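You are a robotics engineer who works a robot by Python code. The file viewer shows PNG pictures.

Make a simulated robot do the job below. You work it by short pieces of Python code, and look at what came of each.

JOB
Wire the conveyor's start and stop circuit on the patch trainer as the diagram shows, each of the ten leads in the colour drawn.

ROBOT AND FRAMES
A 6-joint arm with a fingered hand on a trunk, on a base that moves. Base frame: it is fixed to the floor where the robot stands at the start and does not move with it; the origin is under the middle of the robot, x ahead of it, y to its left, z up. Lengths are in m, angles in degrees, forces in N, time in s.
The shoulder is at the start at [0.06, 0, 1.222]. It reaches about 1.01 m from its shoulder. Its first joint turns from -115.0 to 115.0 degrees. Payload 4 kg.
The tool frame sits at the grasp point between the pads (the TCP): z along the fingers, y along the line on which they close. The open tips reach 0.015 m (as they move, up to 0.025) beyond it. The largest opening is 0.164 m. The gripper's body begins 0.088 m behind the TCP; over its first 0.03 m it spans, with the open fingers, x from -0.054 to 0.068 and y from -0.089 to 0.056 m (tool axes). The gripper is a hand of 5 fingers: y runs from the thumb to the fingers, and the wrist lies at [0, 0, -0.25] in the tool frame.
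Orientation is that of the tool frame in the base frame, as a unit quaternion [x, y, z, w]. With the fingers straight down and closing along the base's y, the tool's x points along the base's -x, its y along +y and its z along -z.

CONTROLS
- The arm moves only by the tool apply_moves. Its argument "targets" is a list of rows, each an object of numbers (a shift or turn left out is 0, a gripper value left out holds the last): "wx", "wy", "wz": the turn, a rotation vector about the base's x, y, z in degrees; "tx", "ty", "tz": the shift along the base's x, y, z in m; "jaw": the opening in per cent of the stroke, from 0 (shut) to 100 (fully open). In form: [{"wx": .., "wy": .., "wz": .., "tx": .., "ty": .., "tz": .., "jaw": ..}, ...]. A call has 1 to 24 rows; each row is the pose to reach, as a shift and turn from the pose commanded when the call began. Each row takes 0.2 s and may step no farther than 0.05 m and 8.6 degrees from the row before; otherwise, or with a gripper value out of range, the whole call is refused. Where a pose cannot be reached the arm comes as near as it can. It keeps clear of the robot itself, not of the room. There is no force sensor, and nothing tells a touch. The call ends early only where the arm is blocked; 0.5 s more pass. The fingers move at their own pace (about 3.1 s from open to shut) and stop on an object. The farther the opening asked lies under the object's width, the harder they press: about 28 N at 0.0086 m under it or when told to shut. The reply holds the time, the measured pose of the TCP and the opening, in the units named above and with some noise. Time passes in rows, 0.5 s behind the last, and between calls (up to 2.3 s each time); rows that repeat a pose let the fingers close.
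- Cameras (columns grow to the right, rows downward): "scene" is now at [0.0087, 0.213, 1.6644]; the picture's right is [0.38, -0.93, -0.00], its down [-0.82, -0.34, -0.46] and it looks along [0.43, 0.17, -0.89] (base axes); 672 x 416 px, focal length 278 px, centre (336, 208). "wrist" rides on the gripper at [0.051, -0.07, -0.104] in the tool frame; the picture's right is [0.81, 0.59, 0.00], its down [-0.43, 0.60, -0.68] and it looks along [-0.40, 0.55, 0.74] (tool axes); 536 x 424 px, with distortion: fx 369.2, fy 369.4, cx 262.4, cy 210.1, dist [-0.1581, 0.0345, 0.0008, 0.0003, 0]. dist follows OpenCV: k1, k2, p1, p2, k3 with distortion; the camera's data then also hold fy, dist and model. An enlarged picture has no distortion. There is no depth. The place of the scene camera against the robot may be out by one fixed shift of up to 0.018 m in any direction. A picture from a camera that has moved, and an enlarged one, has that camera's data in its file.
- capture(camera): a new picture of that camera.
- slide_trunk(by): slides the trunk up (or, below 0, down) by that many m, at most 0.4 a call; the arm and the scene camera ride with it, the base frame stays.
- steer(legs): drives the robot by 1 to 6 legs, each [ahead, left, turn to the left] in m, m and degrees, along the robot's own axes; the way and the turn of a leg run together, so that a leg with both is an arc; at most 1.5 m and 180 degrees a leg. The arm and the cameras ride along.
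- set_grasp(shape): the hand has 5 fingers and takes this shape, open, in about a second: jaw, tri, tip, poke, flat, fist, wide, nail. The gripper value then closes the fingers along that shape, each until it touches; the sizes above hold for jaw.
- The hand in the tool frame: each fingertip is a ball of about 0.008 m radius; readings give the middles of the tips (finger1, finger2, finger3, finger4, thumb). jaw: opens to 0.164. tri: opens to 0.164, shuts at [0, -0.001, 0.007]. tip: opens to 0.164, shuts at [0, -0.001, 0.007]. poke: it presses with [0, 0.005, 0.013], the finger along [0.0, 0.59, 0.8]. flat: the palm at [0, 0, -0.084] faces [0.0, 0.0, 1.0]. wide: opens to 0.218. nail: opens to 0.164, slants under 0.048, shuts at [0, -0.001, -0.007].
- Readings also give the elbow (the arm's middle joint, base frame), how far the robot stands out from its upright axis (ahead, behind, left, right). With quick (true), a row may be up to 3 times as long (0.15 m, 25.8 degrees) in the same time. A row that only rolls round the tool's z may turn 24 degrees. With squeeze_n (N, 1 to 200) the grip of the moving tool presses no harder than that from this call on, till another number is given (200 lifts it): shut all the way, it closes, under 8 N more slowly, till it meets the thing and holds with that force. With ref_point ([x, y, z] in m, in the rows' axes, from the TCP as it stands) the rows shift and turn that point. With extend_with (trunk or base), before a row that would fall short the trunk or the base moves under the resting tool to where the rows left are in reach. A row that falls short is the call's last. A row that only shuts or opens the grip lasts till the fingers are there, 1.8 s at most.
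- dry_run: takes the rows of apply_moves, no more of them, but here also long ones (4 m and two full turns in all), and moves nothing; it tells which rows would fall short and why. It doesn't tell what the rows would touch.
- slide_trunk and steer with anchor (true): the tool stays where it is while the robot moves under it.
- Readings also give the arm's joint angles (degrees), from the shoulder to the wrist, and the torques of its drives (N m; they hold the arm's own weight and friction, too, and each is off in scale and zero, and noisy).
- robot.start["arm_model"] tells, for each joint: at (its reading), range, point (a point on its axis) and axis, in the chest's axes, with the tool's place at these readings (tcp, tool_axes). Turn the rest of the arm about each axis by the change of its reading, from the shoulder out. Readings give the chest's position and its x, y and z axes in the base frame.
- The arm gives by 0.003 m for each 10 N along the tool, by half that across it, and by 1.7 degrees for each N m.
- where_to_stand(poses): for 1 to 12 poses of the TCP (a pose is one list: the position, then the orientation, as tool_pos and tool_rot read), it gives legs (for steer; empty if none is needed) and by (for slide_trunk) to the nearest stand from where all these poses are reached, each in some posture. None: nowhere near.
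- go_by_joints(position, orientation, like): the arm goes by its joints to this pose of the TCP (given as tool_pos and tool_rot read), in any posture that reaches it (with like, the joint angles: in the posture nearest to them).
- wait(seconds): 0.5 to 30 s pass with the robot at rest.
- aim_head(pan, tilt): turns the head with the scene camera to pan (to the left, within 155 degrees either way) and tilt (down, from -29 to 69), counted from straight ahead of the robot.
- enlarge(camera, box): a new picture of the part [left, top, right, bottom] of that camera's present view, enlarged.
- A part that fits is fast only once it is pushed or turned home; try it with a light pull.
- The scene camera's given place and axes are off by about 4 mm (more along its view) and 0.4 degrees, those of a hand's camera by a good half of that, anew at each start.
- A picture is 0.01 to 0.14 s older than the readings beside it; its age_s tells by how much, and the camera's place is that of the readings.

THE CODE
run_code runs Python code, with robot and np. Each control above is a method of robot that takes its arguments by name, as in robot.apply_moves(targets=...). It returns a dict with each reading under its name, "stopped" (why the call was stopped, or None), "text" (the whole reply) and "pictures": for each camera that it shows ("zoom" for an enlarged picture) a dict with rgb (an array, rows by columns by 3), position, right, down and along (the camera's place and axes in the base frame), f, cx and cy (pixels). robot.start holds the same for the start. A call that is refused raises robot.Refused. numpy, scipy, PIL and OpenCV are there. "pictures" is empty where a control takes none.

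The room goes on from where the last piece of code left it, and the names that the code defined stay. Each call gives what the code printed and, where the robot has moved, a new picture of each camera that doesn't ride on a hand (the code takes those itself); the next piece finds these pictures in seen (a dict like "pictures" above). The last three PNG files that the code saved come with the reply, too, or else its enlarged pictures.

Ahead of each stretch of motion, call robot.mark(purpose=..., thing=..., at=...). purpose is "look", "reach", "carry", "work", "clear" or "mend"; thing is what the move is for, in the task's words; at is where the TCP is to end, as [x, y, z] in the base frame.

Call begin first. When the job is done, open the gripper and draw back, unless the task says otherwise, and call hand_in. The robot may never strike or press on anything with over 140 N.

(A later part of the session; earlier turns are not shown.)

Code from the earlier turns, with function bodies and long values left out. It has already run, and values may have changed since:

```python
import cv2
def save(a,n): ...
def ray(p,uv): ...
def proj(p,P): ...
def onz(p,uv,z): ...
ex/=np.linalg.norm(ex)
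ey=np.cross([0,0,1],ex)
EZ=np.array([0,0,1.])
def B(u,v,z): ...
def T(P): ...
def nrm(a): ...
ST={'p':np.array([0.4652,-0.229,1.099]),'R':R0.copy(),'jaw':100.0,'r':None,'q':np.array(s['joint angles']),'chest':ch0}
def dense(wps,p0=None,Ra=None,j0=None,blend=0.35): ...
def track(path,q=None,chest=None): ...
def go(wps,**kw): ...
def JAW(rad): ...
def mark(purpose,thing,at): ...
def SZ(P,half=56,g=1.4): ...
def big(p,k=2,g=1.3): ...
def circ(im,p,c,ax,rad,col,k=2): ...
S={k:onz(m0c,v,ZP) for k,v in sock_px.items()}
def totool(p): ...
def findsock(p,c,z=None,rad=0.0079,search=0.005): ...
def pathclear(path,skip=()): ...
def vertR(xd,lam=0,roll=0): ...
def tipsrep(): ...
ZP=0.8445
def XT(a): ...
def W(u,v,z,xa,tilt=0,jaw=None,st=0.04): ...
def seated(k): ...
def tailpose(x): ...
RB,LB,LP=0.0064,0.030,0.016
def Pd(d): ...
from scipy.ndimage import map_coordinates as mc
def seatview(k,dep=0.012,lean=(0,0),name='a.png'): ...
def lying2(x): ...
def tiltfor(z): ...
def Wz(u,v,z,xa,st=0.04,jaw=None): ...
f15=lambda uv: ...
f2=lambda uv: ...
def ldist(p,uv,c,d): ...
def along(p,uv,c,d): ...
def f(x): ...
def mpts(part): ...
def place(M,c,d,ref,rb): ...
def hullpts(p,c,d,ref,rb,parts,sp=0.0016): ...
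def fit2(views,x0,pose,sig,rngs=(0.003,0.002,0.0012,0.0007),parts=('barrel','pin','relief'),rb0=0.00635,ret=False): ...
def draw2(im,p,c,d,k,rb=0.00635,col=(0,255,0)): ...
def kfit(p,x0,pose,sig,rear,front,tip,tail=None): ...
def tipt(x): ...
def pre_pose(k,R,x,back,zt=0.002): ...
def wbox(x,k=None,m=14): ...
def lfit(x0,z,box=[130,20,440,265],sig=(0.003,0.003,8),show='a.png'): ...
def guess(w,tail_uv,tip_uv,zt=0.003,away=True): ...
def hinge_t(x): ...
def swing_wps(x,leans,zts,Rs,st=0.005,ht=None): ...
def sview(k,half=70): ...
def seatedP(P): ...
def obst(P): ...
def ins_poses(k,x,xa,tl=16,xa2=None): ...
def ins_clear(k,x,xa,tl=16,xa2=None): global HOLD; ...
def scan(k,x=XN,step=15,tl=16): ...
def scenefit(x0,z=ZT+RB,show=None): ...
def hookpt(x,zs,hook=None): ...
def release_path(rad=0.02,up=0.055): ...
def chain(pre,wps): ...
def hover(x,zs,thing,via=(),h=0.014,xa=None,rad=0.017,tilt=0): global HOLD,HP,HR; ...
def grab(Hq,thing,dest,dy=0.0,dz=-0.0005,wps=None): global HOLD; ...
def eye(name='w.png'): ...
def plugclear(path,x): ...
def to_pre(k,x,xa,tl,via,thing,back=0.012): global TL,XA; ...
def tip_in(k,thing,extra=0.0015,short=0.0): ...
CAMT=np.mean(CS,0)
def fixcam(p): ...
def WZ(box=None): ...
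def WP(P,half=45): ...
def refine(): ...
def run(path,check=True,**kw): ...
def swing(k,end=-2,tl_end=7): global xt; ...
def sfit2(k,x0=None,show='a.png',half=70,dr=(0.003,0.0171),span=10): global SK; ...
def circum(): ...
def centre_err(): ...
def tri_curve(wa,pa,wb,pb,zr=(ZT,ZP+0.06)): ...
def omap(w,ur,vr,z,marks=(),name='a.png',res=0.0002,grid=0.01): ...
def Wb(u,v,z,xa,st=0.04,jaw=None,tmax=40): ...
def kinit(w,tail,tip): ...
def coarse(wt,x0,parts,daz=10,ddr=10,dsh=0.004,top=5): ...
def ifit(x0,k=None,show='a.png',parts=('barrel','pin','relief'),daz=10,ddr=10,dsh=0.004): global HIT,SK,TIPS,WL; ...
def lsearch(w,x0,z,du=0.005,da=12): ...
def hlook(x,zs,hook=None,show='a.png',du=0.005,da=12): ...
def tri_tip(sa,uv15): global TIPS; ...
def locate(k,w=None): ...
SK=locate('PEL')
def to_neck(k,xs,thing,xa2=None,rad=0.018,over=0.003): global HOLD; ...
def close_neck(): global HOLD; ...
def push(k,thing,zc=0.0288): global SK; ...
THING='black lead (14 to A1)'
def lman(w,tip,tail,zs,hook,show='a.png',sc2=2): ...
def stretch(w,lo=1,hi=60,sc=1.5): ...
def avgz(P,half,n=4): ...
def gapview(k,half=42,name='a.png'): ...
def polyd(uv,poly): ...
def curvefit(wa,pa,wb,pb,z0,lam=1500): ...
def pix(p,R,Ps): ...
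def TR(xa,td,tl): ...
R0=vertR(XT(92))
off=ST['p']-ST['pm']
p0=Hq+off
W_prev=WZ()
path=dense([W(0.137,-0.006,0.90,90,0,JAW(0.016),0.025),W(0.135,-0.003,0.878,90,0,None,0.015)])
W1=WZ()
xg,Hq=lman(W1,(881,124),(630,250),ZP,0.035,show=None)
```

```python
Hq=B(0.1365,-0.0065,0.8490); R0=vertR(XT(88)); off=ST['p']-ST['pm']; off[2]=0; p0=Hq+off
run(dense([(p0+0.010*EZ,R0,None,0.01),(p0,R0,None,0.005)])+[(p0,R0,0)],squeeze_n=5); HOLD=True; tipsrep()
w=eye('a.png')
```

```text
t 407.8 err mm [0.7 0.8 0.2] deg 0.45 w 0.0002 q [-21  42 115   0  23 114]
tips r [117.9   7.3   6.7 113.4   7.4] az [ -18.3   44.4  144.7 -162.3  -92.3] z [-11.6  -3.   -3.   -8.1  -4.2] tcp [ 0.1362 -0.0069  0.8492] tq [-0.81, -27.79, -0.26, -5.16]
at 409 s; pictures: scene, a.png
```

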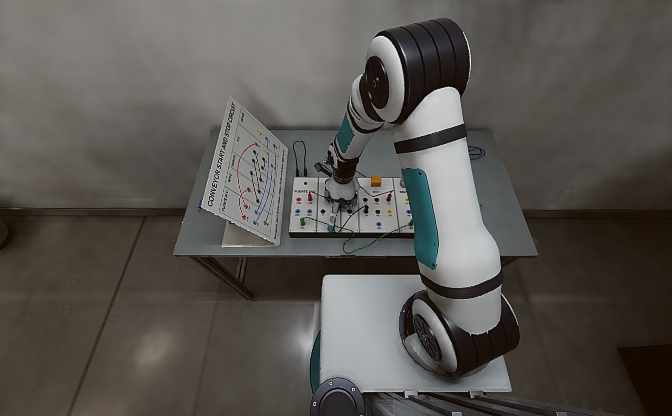

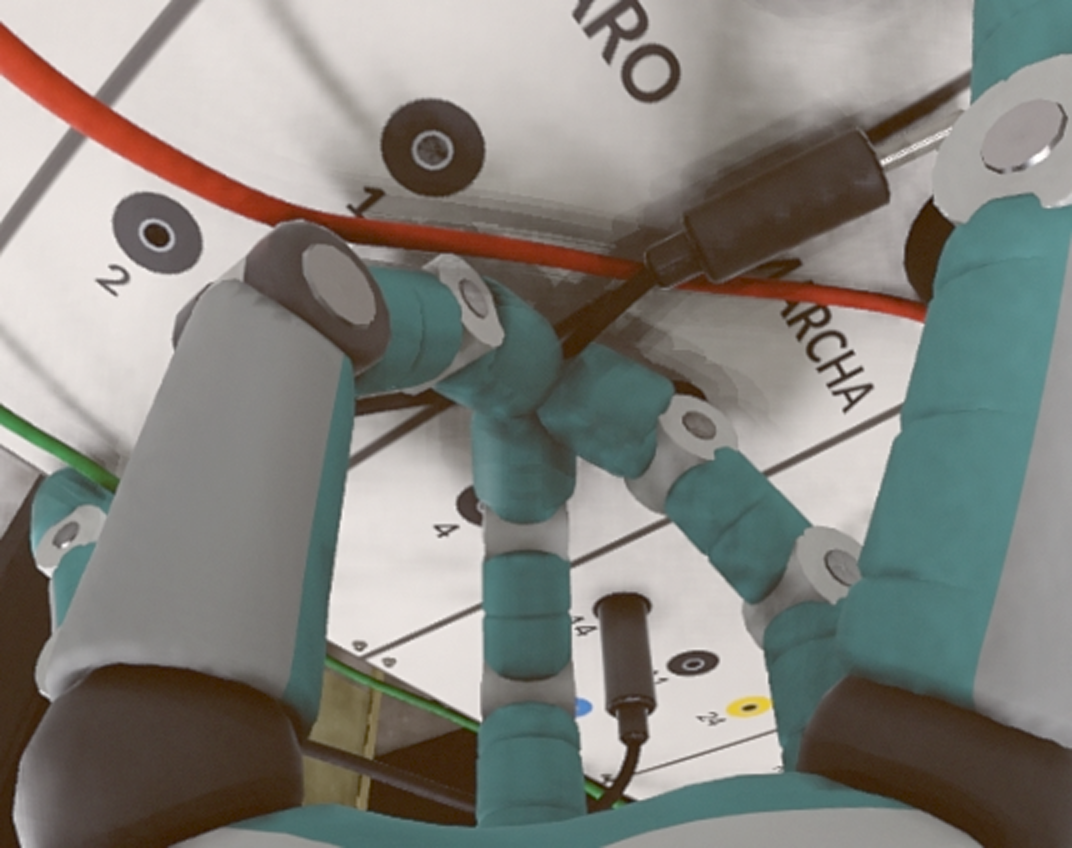

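```python
w=WP(S['14']+0.015*EZ,50); im=stretch(w,1,70,1.6); im2=im.copy()
P,rad,e,ok=findsock(w,S['14'],search=0.005); print(np.round(1000*(T(P)-T(S['14'])),1),rad,ok)
circ(im2,w,P,EZ,0.008,(0,255,255),1.6)
for g in (0.0,0.030): circ(im2,w,P+g*EZ,EZ,0.00635,(0,255,0),1.6)
save(np.hstack([im[:,200:-200],im2[:,200:-200]]),'s.png')
p0=ST['p'].copy(); R0=ST['R'].copy()
mark('carry',THING,S['A1B']+0.045*EZ)
go([(p0+0.012*EZ,R0,0,0.006),(p0+0.04*EZ,R0,0,0.016),W(0.16,-0.03,0.945,80,0,0,0.025)])
w=eye()
```

```text
[-2.2  1.   0. ] 0.008102450828023546 0.7361111111111112
t 410.5 err mm [ 2.4 -0.2  0.3] deg 0.46 w 0.0002 q [-19  25 124   0  32 119]
at 412 s; pictures: scene, s.png, w.png
```

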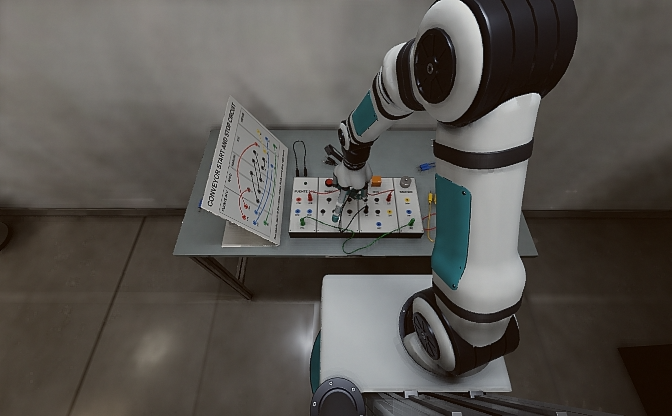

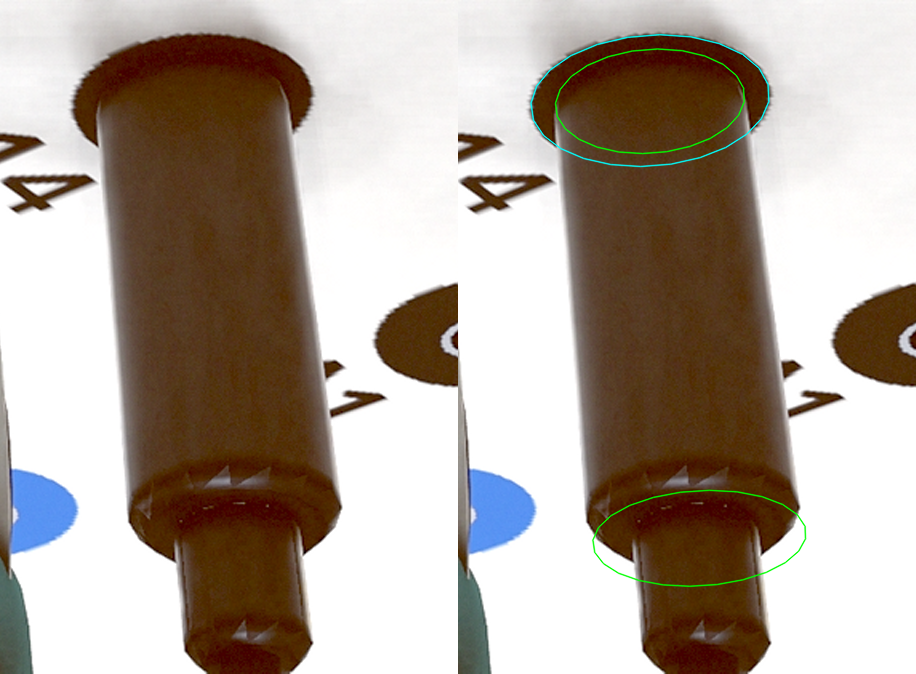

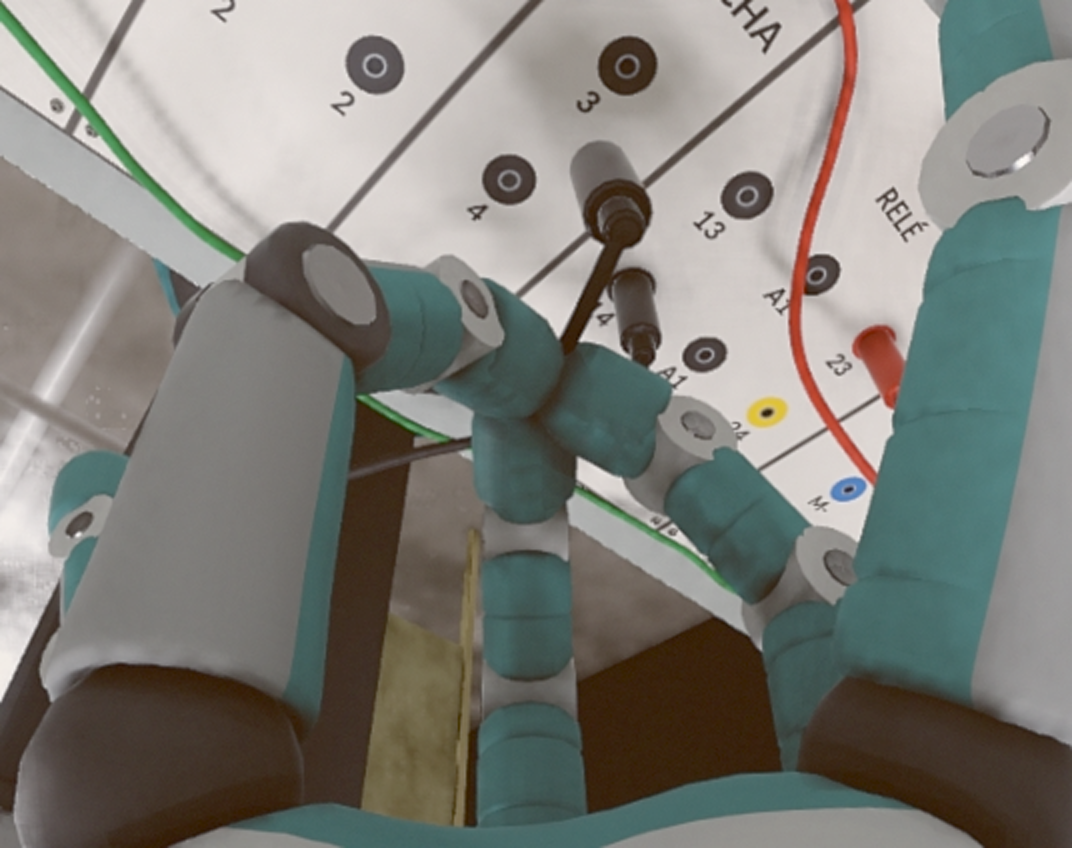

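```python
best=None
wt=totool(WZ([240,45,370,148]))
for zt in (0.010,0.014,0.018,0.022):
    o,r=ray(w,f2((620,232))); t=o+r*(zt-o[2])/r[2]
    for dr,az in((75,20),(80,40),(70,10),(85,60),(78,0)):
        x,sc,rb=fit2([wt],np.r_[t,dr,az],tailpose,(0.003,0.003,0.003,8,25),rngs=(0.002,0.0012,0.0008,0.0005),parts=('barrel','relief'))
        if best is None or sc>best[1]: best=(x,sc,rb)
x,sc,rb=best; print(np.round(1000*x[:3],1),np.round(x[3:],1),sc,rb)
wz=WZ([240,45,370,148]); im=big(wz,2,1.7); c,d=tailpose(x); draw2(im,wt,c,d,2,rb); save(im,'a.png')
cw=ST['pm']+ST['Rm']@c; dw=ST['Rm']@d; s=SZ(cw,14); im=big(s,1.5,1.8); draw2(im,s,cw,dw,1.5); save(im,'s.png'); print(np.round(T(cw),4))
```

```text
[ 27.3 -12.1  10.8] [90.3 53.4] 0.5585920365723959 0.006398299271082264
[ 0.1552 -0.0015  0.9114]
at 415 s; pictures: a.png, s.png
```

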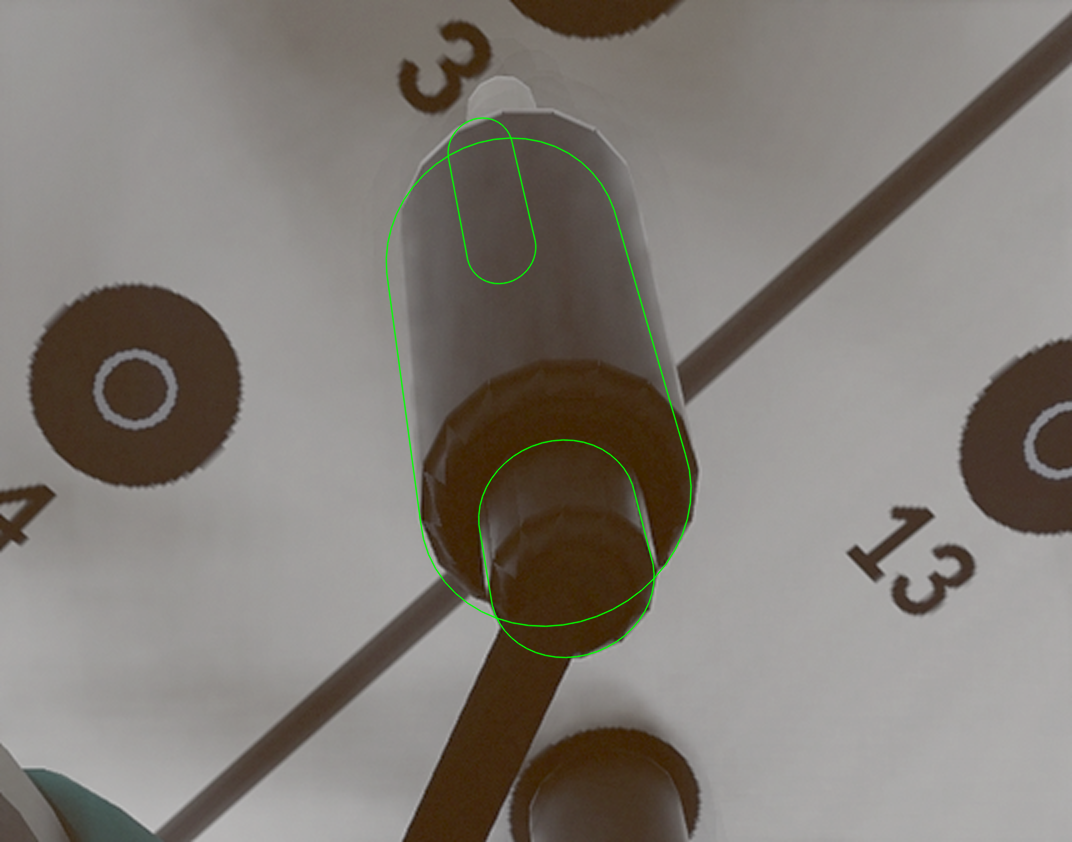

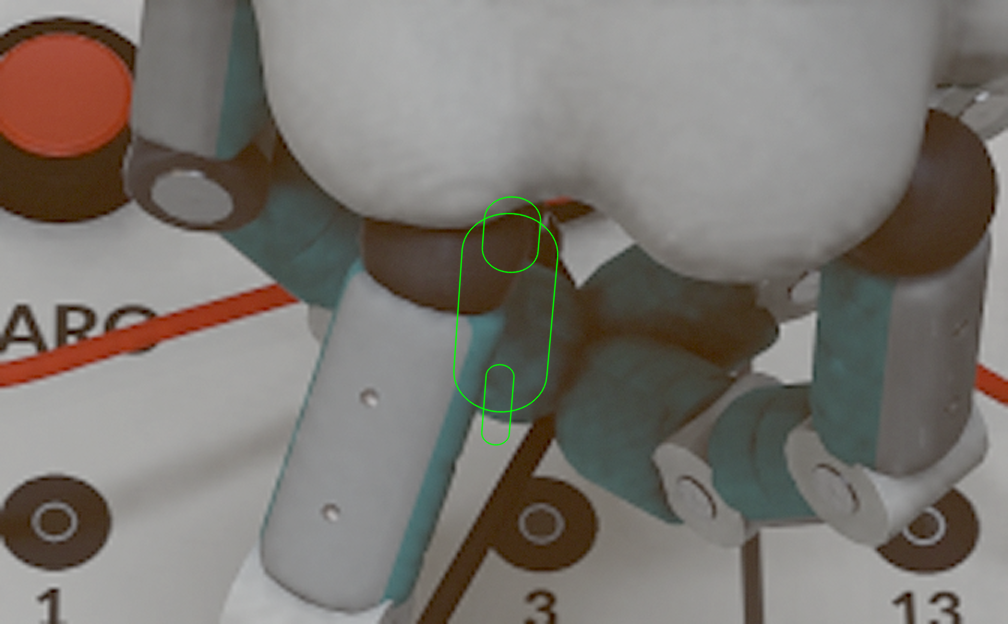

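```python
def vpose(x):
    d=nrm(np.array([np.tan(np.radians(x[3])),np.tan(np.radians(x[4])),1])); return np.array(x[:3])+(0.008+LB/2)*d,d
def v2t(x):
    c,d=vpose(x); return np.r_[x[:3],np.degrees(np.arcsin(d[2])),np.degrees(np.arctan2(d[1],d[0]))]
def t2v(x):
    c,d=tailpose(x); return np.r_[x[:3],np.degrees(np.arctan2(d[0],d[2])),np.degrees(np.arctan2(d[1],d[2]))]
def vscore(w,im,x,rb=0.00635):
    c,d=vpose(x); an=np.radians(np.linspace(-75,75,15)); ts=np.linspace(-0.013,0.013,8)
    vw=nrm(c-w['position']); n=nrm(np.cross(d,vw)); m=np.cross(n,d); m=-m*np.sign(m@vw); q=np.cos(an)[:,None]*m+np.sin(an)[:,None]*n
    A=np.r_[c+0.0146*d+rb*q,c-0.0140*d+rb*q,c-0.0144*d-rb*q[[0,1,2,3,-4,-3,-2,-1]],c-0.0221*d+0.0037*q[2:-2],c-0.0223*d-0.0036*q[[0,1,2,3,-4,-3,-2,-1]],c+ts[:,None]*d+rb*n,c+ts[:,None]*d-rb*n,c+0.0298*d+0.0019*q[3:-3]]
    N=np.r_[q+d,q+d,-q[[0,1,2,3,-4,-3,-2,-1]],q[2:-2]+d,-q[[0,1,2,3,-4,-3,-2,-1]],np.tile(n,(8,1)),np.tile(-n,(8,1)),q[3:-3]+d]
    uv=np.r_[proj(w,A+0.00022*N),proj(w,A-0.00022*N)]; v=np.stack([mc(im[...,i],[uv[:,1],uv[:,0]],order=1,mode='nearest') for i in range(3)],1); k=len(A)
    return np.sqrt(np.minimum(np.linalg.norm(v[:k]-v[k:],axis=1),2.5)).mean()
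def vfit(x0,k=None,show='a.png',sp=5,dsh=0.0012):
    """steeply hanging plug; x0 and result as [tail,droop,az]"""
    global SK,WL,HIT,TIPS
    from scipy.optimize import minimize
    w=WZ(wbox(x0,k,m=24)); wt=totool(w); WL=w; im=cv2.GaussianBlur(np.sqrt(w['rgb'].astype(np.float32)),(0,0),1.2); v0=t2v(x0); r=nrm(v0[:3]-CAMT); e1=nrm(np.cross(r,[0,0,1])); e2=np.cross(r,e1); Mx=np.c_[e1,e2,r]
    X=lambda y:np.r_[v0[:3]+Mx@(y[:3]*[0.001,0.001,0.005]),v0[3:]+y[3:]*1.5]
    g=np.arange(-dsh,dsh+1e-9,0.0006)*1000; h=np.arange(-sp,sp+.1,1.25)/1.5
    G=sorted([(-vscore(wt,im,X(np.array([i,j,0,a,b]))),i,j,a,b) for i in g for j in g for a in h for b in h])[:8]
    so=min([minimize(lambda y:-vscore(wt,im,X(y))+0.004*y[2]**2,np.array([i,j,0,a,b]),method='Nelder-Mead',options=dict(initial_simplex=np.array([i,j,0,a,b])+np.r_[np.zeros((1,5)),0.4*np.eye(5)],xatol=0.03,fatol=1e-3)) for _,i,j,a,b in G],key=lambda s:s.fun)
    x=v2t(X(so.x)); c,d=tailpose(x); o=big(w,2,1.7); draw2(o,wt,c,d,2); dw=ST['Rm']@d
    print('tail',np.round(1000*x[:3],1),'droop,az',np.round(x[3:],1),'sc %.2f'%-so.fun,'lean %.1f dir %.0f'%(np.degrees(np.arccos(-dw[2])),np.degrees(np.arctan2(dw@ey,dw@ex))))
    if k:
        P,rad,e,ok=findsock(w,S[k]); SK=P; circ(o,w,P,EZ,0.008,(0,255,255),2); tw=ST['pm']+ST['Rm']@tipt(x); oo=np.array(w['position']); hit=oo+(tw-oo)*(ZP+0.0015-oo[2])/(tw-oo)[2]; HIT=hit; TIPS=tw
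        print(' sock off',np.round(1000*(T(P)-T(S[k]))[:2],1),'r %.2f ok %.2f'%(rad*1000,ok),'| tip-sock',np.round(1000*(T(tw)-T(P)),1),'ray hit-sock',np.round(1000*(T(hit)-T(P))[:2],1),'tcp-sock',np.round(1000*(T(ST['pm'])-T(P)),1))
    if show: save(o,show)
    return x
xt=vfit(v2t(np.r_[0.0273,-0.0121,0.0108,2,0]),sp=7)
k='A1B'
for xa in range(0,130,10): print(xa,ins_clear(k,xt,xa,0))
```

```text
tail [ 27.  -12.1  11.5] droop,az [ 87.1 -31.8] sc 1.45 lean 2.7 dir 116
0 ((0.0111, 'plug 14', 'tip270', 3), -6)
10 ((0.0126, 'plug 14', 'tip270', 3), -7)
20 ((0.0055, 'plug 23', 'tip-18', 3), 2)
30 ((-0.0013, 'plug 23', 'tip-18', 3), 12)
40 ((-0.0008, 'plug 23', 'tip-18', 3), 14)
50 ((0.0067, 'plug 23', 'tip-18', 3), 14)
60 ((0.0022, 'relay', 'tip-18', 5), 13)
70 ((0.0005, 'relay', 'tip-18', 5), 13)
80 ((0.0014, 'plug 14', 'f270', 7), 13)
90 ((0.0016, 'plug 14', 'f270', 7), 13)
100 ((0.0039, 'plug 14', 'f270', 7), 14)
110 ((0.0074, 'plug 14', 'f270', 7), 14)
120 ((0.0115, 'plug 14', 'f270', 7), 15)
at 415 s; pictures: a.png
```

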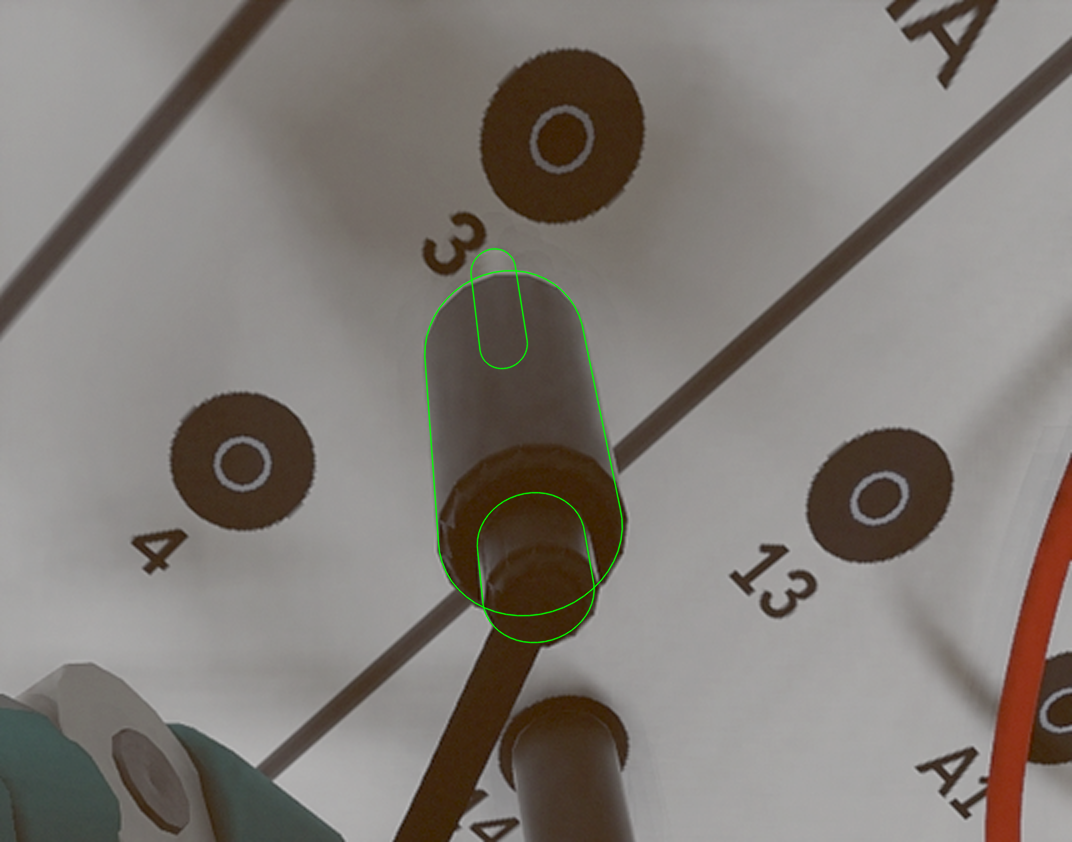

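```python
TAZ=-24; XA,TL=27,0
R1=vertR(XT(XA)); P1=pre_pose(k,R1,xt,0.012)
path=dense([W(0.19,-0.05,0.968,58,0,0,0.03),(P1+0.04*EZ,R1,0,0.03),(P1,R1,0,0.014)]); print(len(path),np.round(T(P1),3),pathclear(path),plugclear(path,xt),track(path)[1:])
mark('carry',THING,P1); run(path)
xt=vfit(xt,k); w=eye()
```

```text
10 [ 0.237 -0.061  0.921] [((0.0247, 'plug 23', 'tip-18'), 9), ((0.0381, 'plug 14', 'tip270'), 8)] [(0.0112, 'box', 9), (0.0205, 'plug 14', 4)] (np.float64(6.4840498534576625), np.float64(9.09359760017253))
t 417.6 err mm [ 0.3  0.4 -0.1] deg 0.43 w 0.0002 q [-10  24 132  -1  24 164]
tail [ 27.2 -13.4  10. ] droop,az [ 89.8 114.6] sc 1.47 lean 0.4 dir -21
 sock off [-1.2  0.3] r 8.15 ok 0.69 | tip-sock [-0.4  3.  14.6] ray hit-sock [ 0.2 -2. ] tcp-sock [-19.1 -21.   76.5]
at 419 s; pictures: scene, a.png, w.png
```

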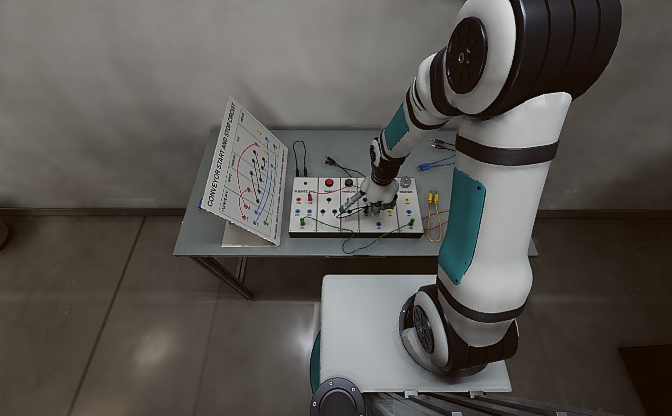

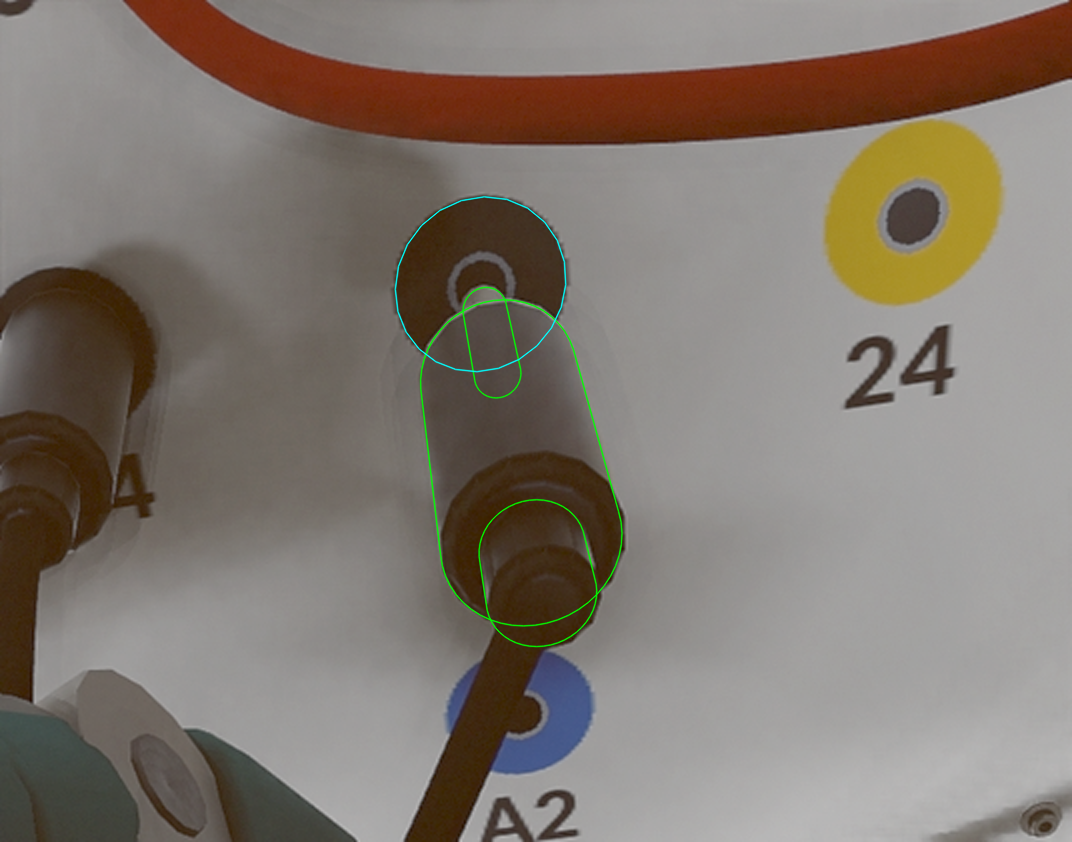

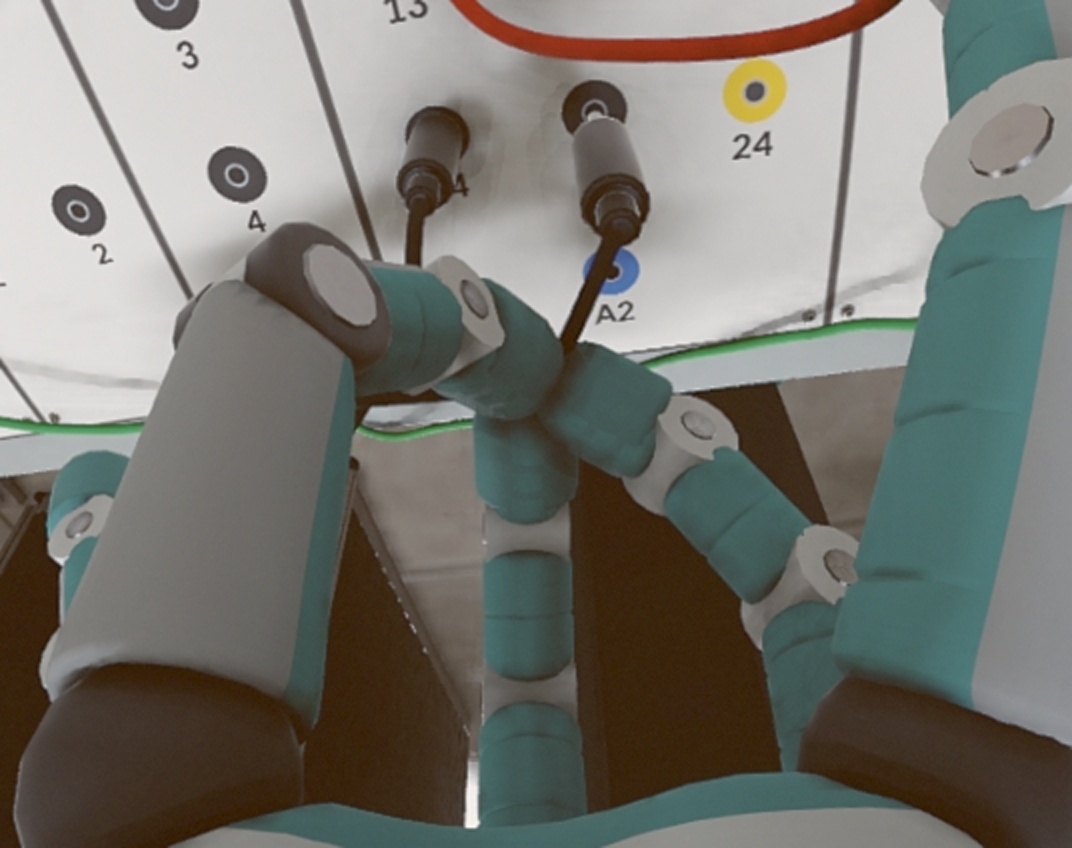

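```python
tip_in(k,THING,extra=0.0005)
xt=vfit(xt,k)
s=SZ(S[k]+0.015*EZ,14); save(big(s,1.5,1.6),'s.png')
```

```text
move [  0.5  -3.2 -13.6]
t 419.4 err mm [1.9 1.2 0.8] deg 0.12 w 0.0002 q [-10  26 132   0  22 162]
tail [ 27.4 -13.7   9.3] droop,az [ 88.5 121.2] sc 1.41 lean 1.6 dir -98
 sock off [-0.7  3.2] r 8.04 ok 0.40 | tip-sock [ 0.5 -3.2  2.5] ray hit-sock [ 0.6 -3.5] tcp-sock [-17.5 -26.4  63.8]
at 421 s; pictures: scene, a.png, s.png
```

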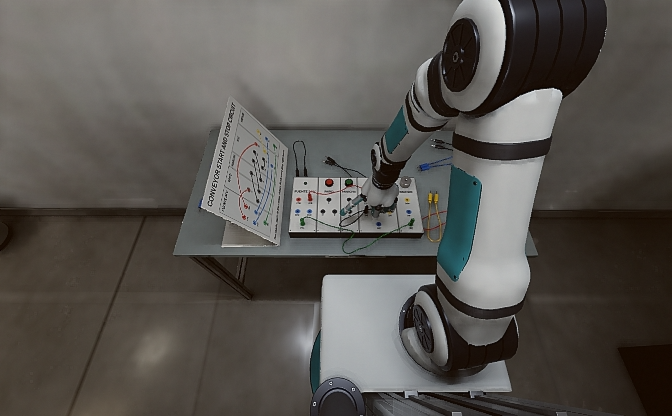

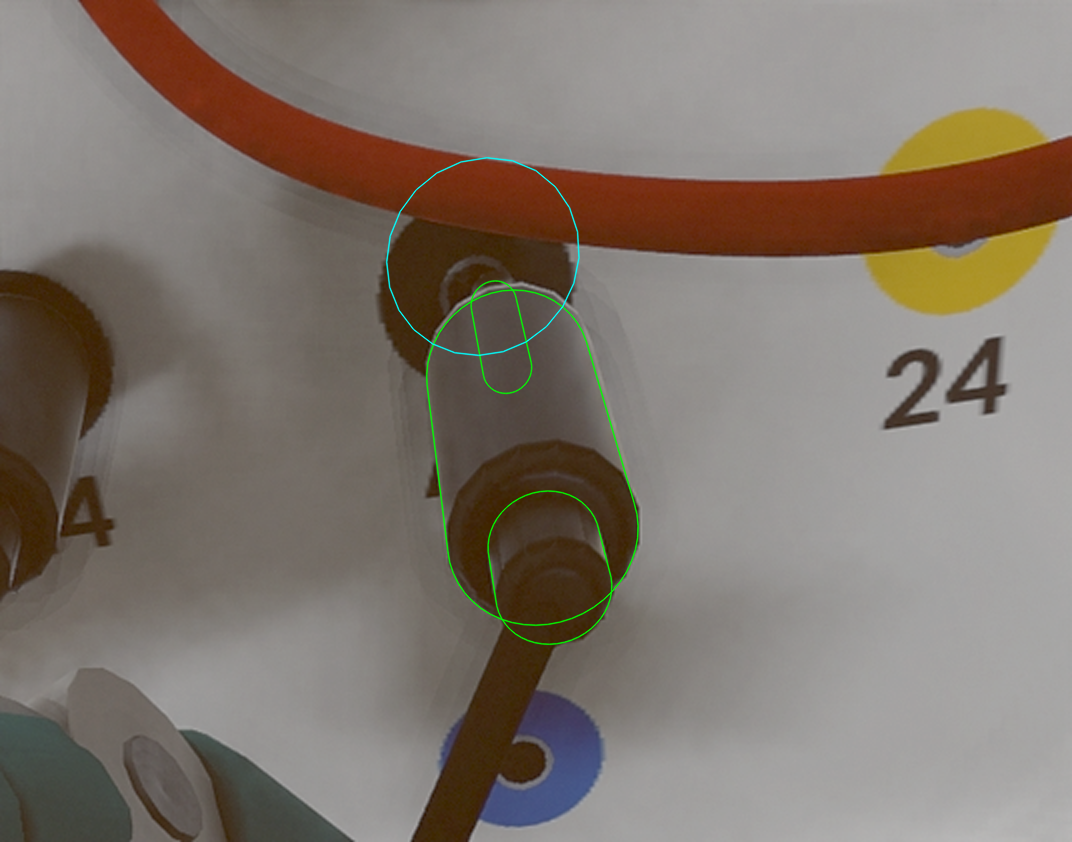

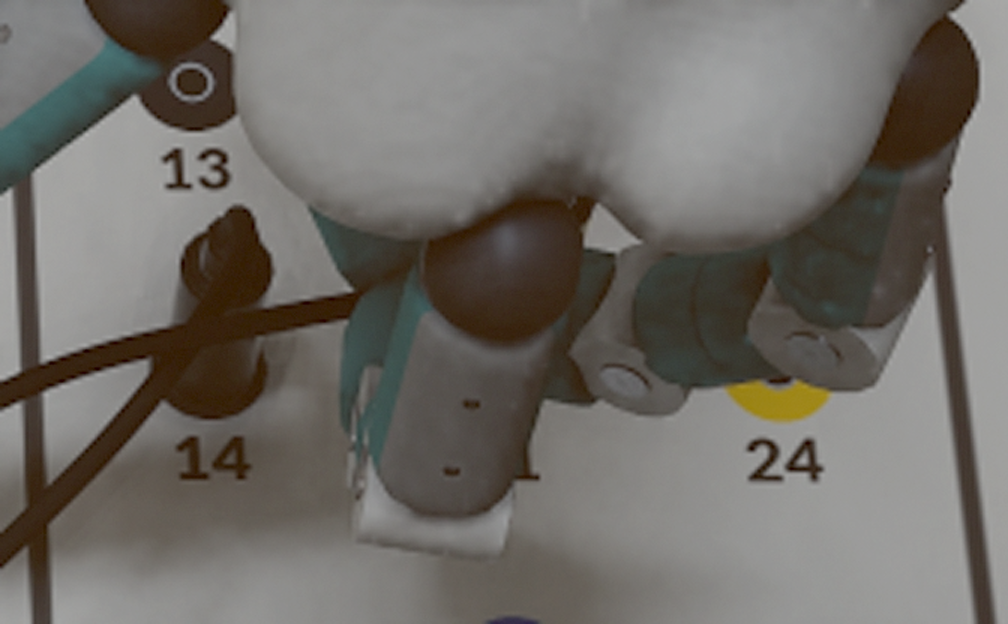

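```python
w=WP(S[k],22); save(stretch(w,1,80,2),'a.png'); W1=w
P=onz(WL,f2((477,290)),ZP); print(np.round(1000*(T(P)-T(S[k])),1), 'ray hit - sock',np.round(1000*(T(HIT)-T(P)),1))
```

```text
[-1.4  0.8  0. ] ray hit - sock [ 1.2 -1.1  1.5]
at 421 s; pictures: a.png
```

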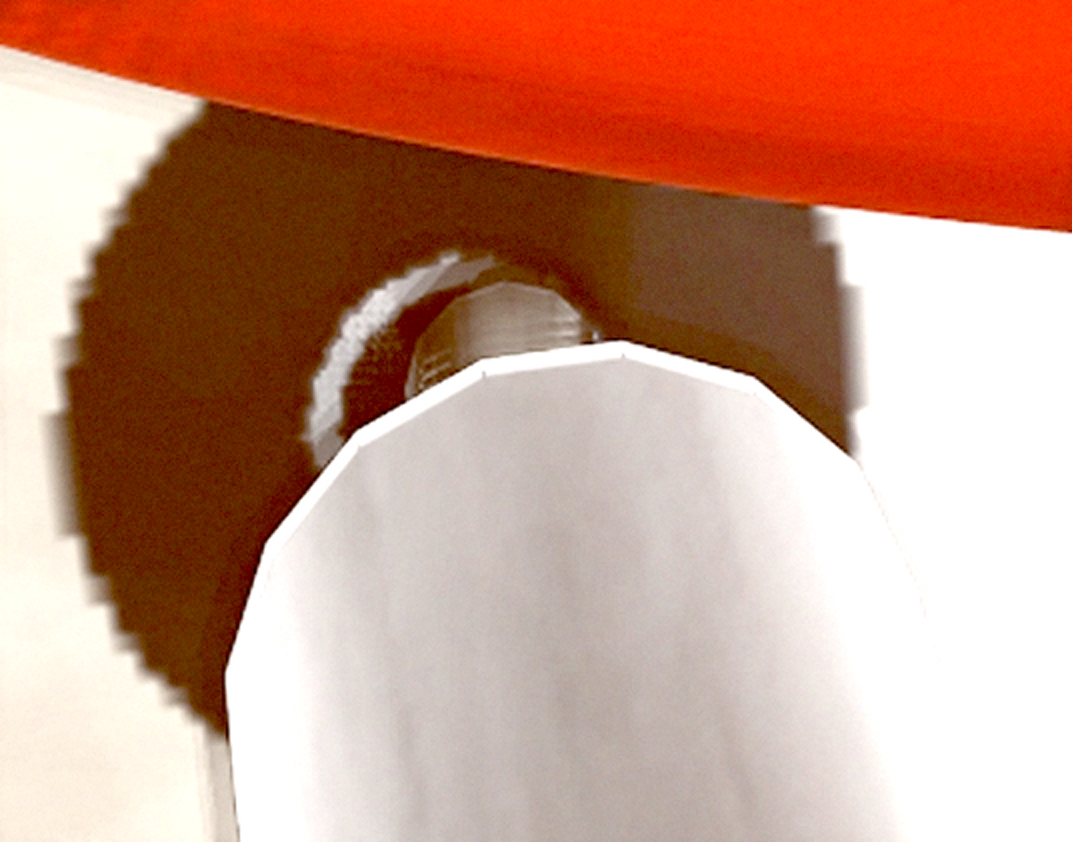

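```python
SKm=onz(W1,f2((455,400)),ZP); print(np.round(1000*(T(SKm)-T(S[k])),1))
p0=ST['p'].copy(); R0=ST['R'].copy(); d1=0.001*(-1.0*ex-0.3*ey)
mark('work',THING,p0+d1-0.009*EZ)
go([(p0+d1-0.0015*EZ,R0,0,0.003),(p0+d1-0.009*EZ,R0,0,0.003)])
_fs=findsock
def findsock_fixed(w,P0,search=0.004): return SKm.copy(),0.008,0,1.0
findsock=findsock_fixed
try: xs=sfit2(k,dr=(0.0,0.012),span=6)
finally: findsock=_fs
w=eye()
```

```text
[-1.5  0.8  0. ]
t 422.5 err mm [1.3 0.8 0.3] deg 0.10 w 0.0002 q [-10  27 132   0  21 163]
depth 3.2 lean [-0.5 -2.2] sc 1.37 r 8.00 ok 1.00 | rear-sock [ 0.4  1.7 42.8] tcp-sock [-18.3 -24.6  54.3] neck in tool [ 28.7 -15.1   7.8]
at 423 s; pictures: scene, a.png, w.png
```

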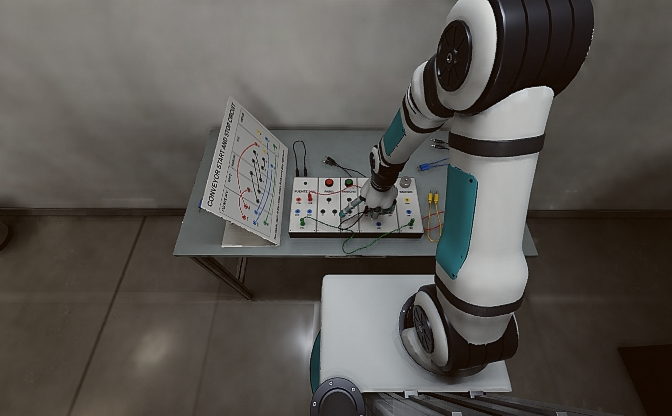

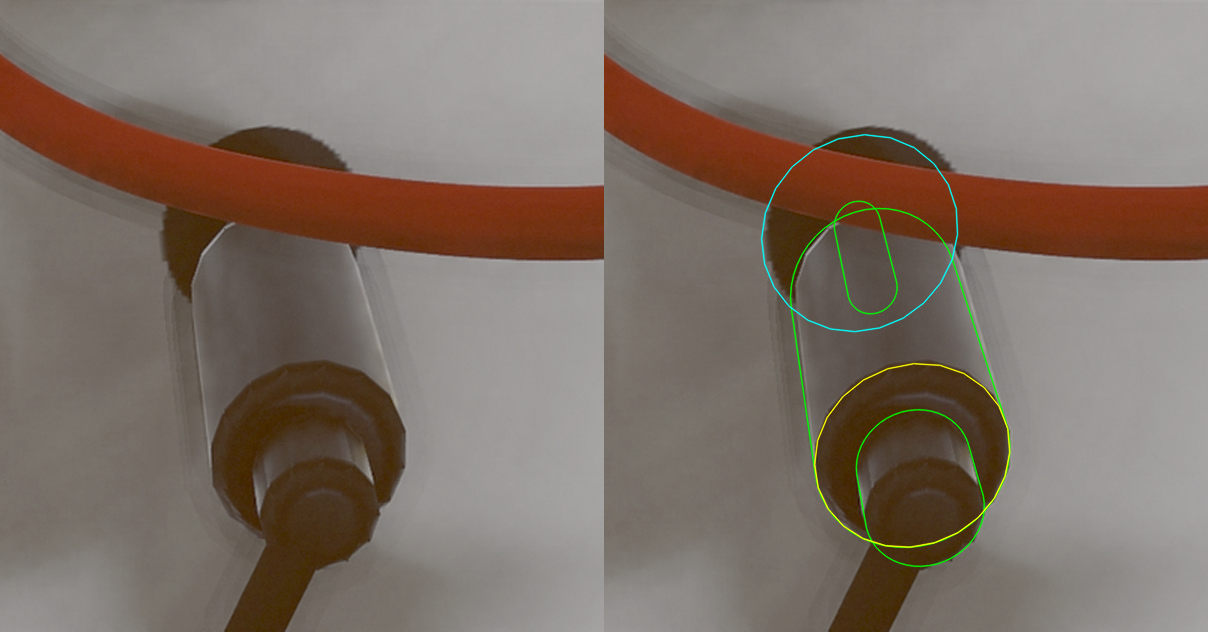

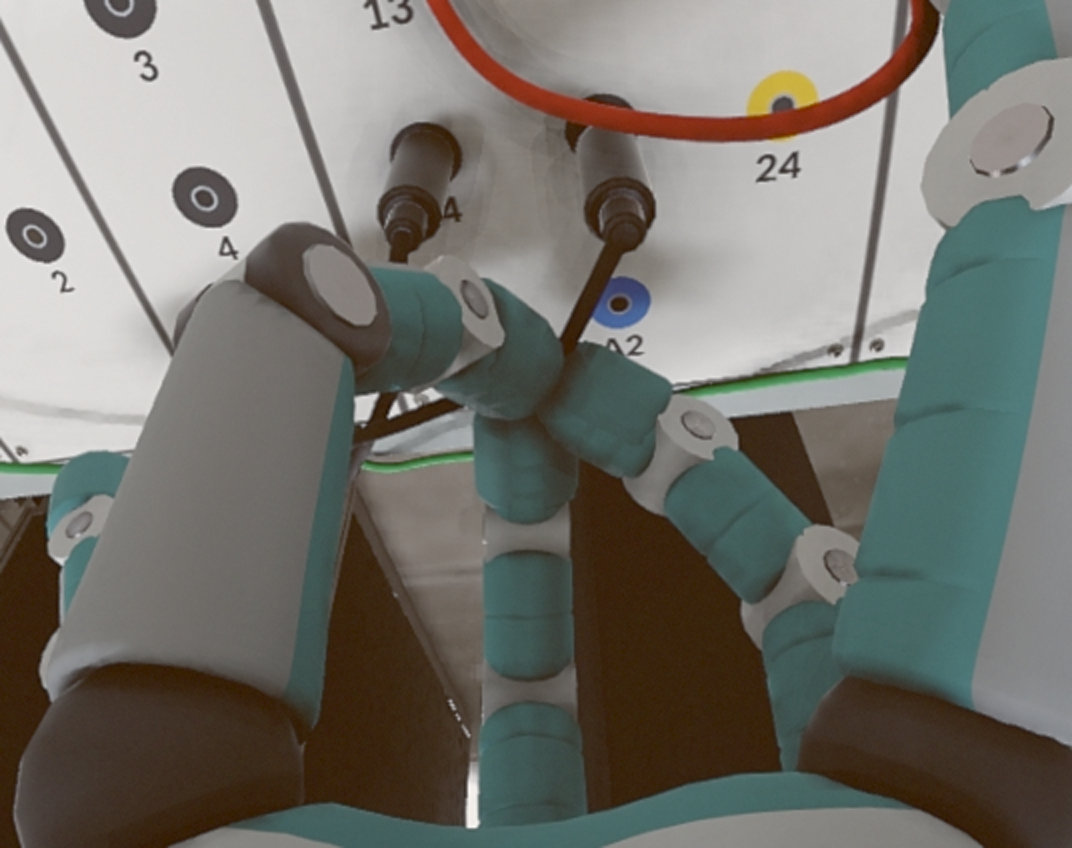

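```python
SK=SKm+0.0004*ey
to_neck(k,xs,THING)
w=eye(); W1=WZ()
xs=sfit2(k,dr=(0.001,0.008))
```

```text
t 423.9 err mm [ 1.8 -0.8  1. ] deg 0.14 w 0.0205 q [ -6  30 128   1  22 159]
depth 3.8 lean [ 3.4 -5.2] sc 0.95 r 8.19 ok 0.58 | rear-sock [-2.7  4.1 41.9] tcp-sock [ 1.9  2.  48.3] neck in tool [-3.2 -4.4  2.7]
at 424 s; pictures: scene, w.png, a.png
```

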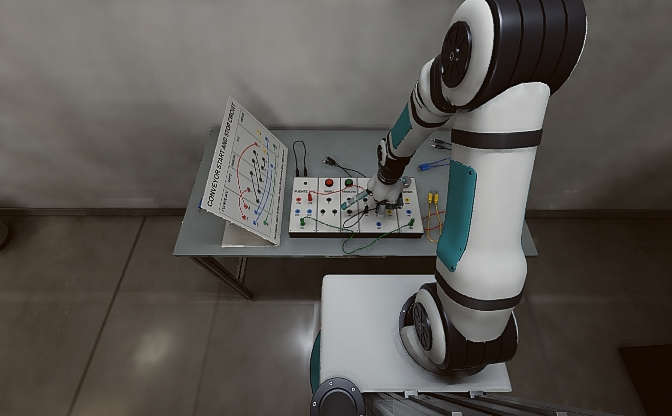

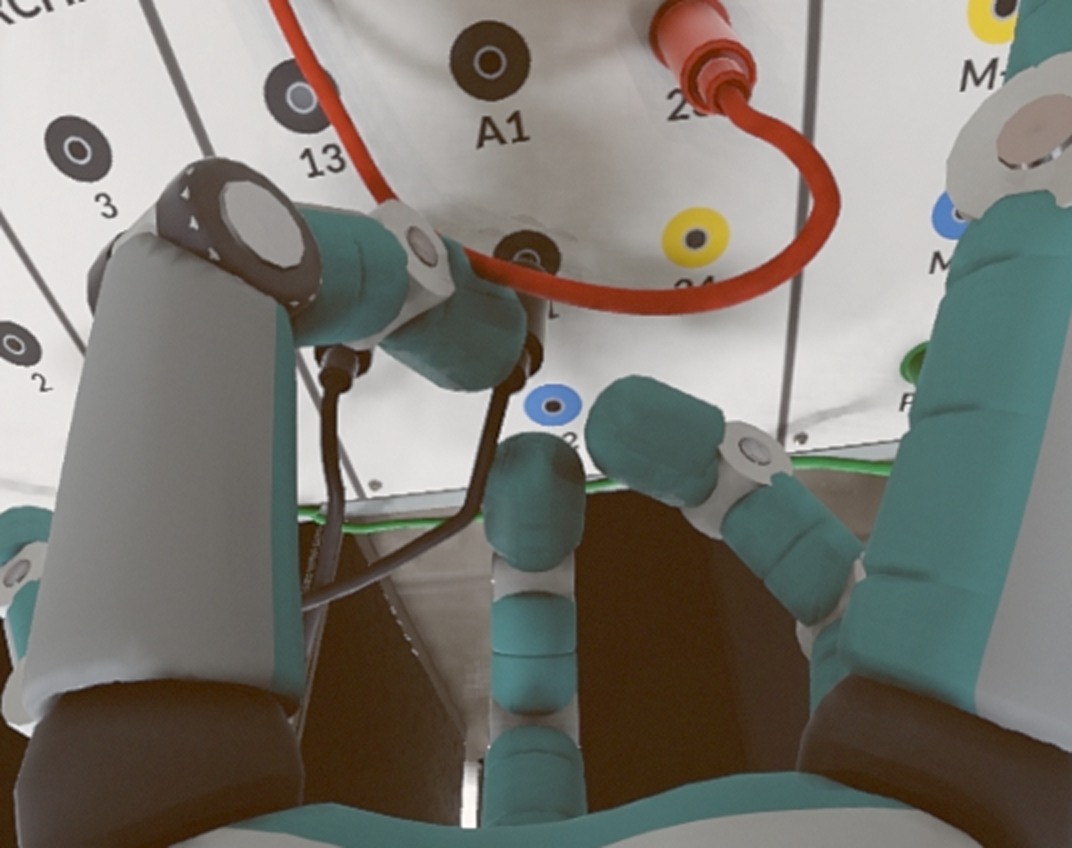

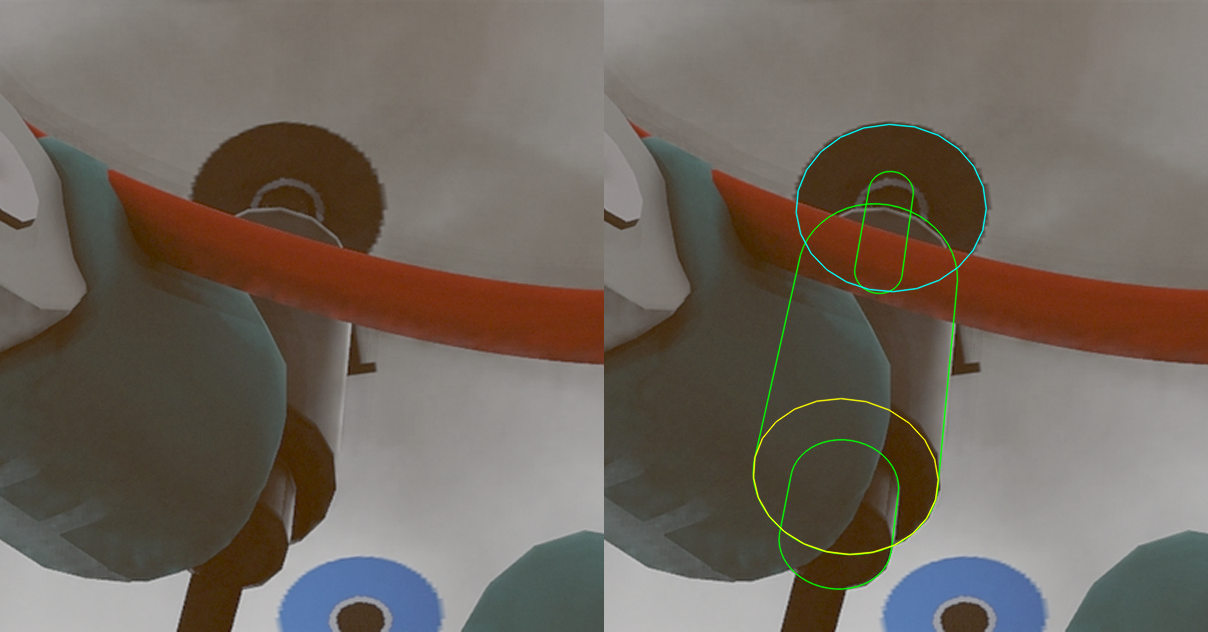

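```python
close_neck(); tipsrep(); e=centre_err()
xs=sfit2(k,dr=(0.002,0.010))
```

```text
t 426.4 err mm [-0.1 -0.3 -0.2] deg 0.13 w 0.0023 q [ -7  31 127   0  22 160]
tips r [111.9  10.6  10.2 110.5   9.6] az [ -18.    48.5  129.  -162.2  -90. ] z [-6.  -6.6 -7.5 -4.8 -7.2] tcp [ 0.2523 -0.0346  0.8882] tq [-0.61, -24.01, -0.07, -4.24]
cup [0.3 0.4] r 10.0 z -7.1 off socket [-4.1  4.9] height 43.7
depth 5.9 lean [ 6.3 -0. ] sc 0.86 r 8.17 ok 0.69 | rear-sock [-4.7  0.  39.8] tcp-sock [-4.3  4.2 43.7] neck in tool [-2.7  3.3  0.2]
at 427 s; pictures: scene, a.png
```

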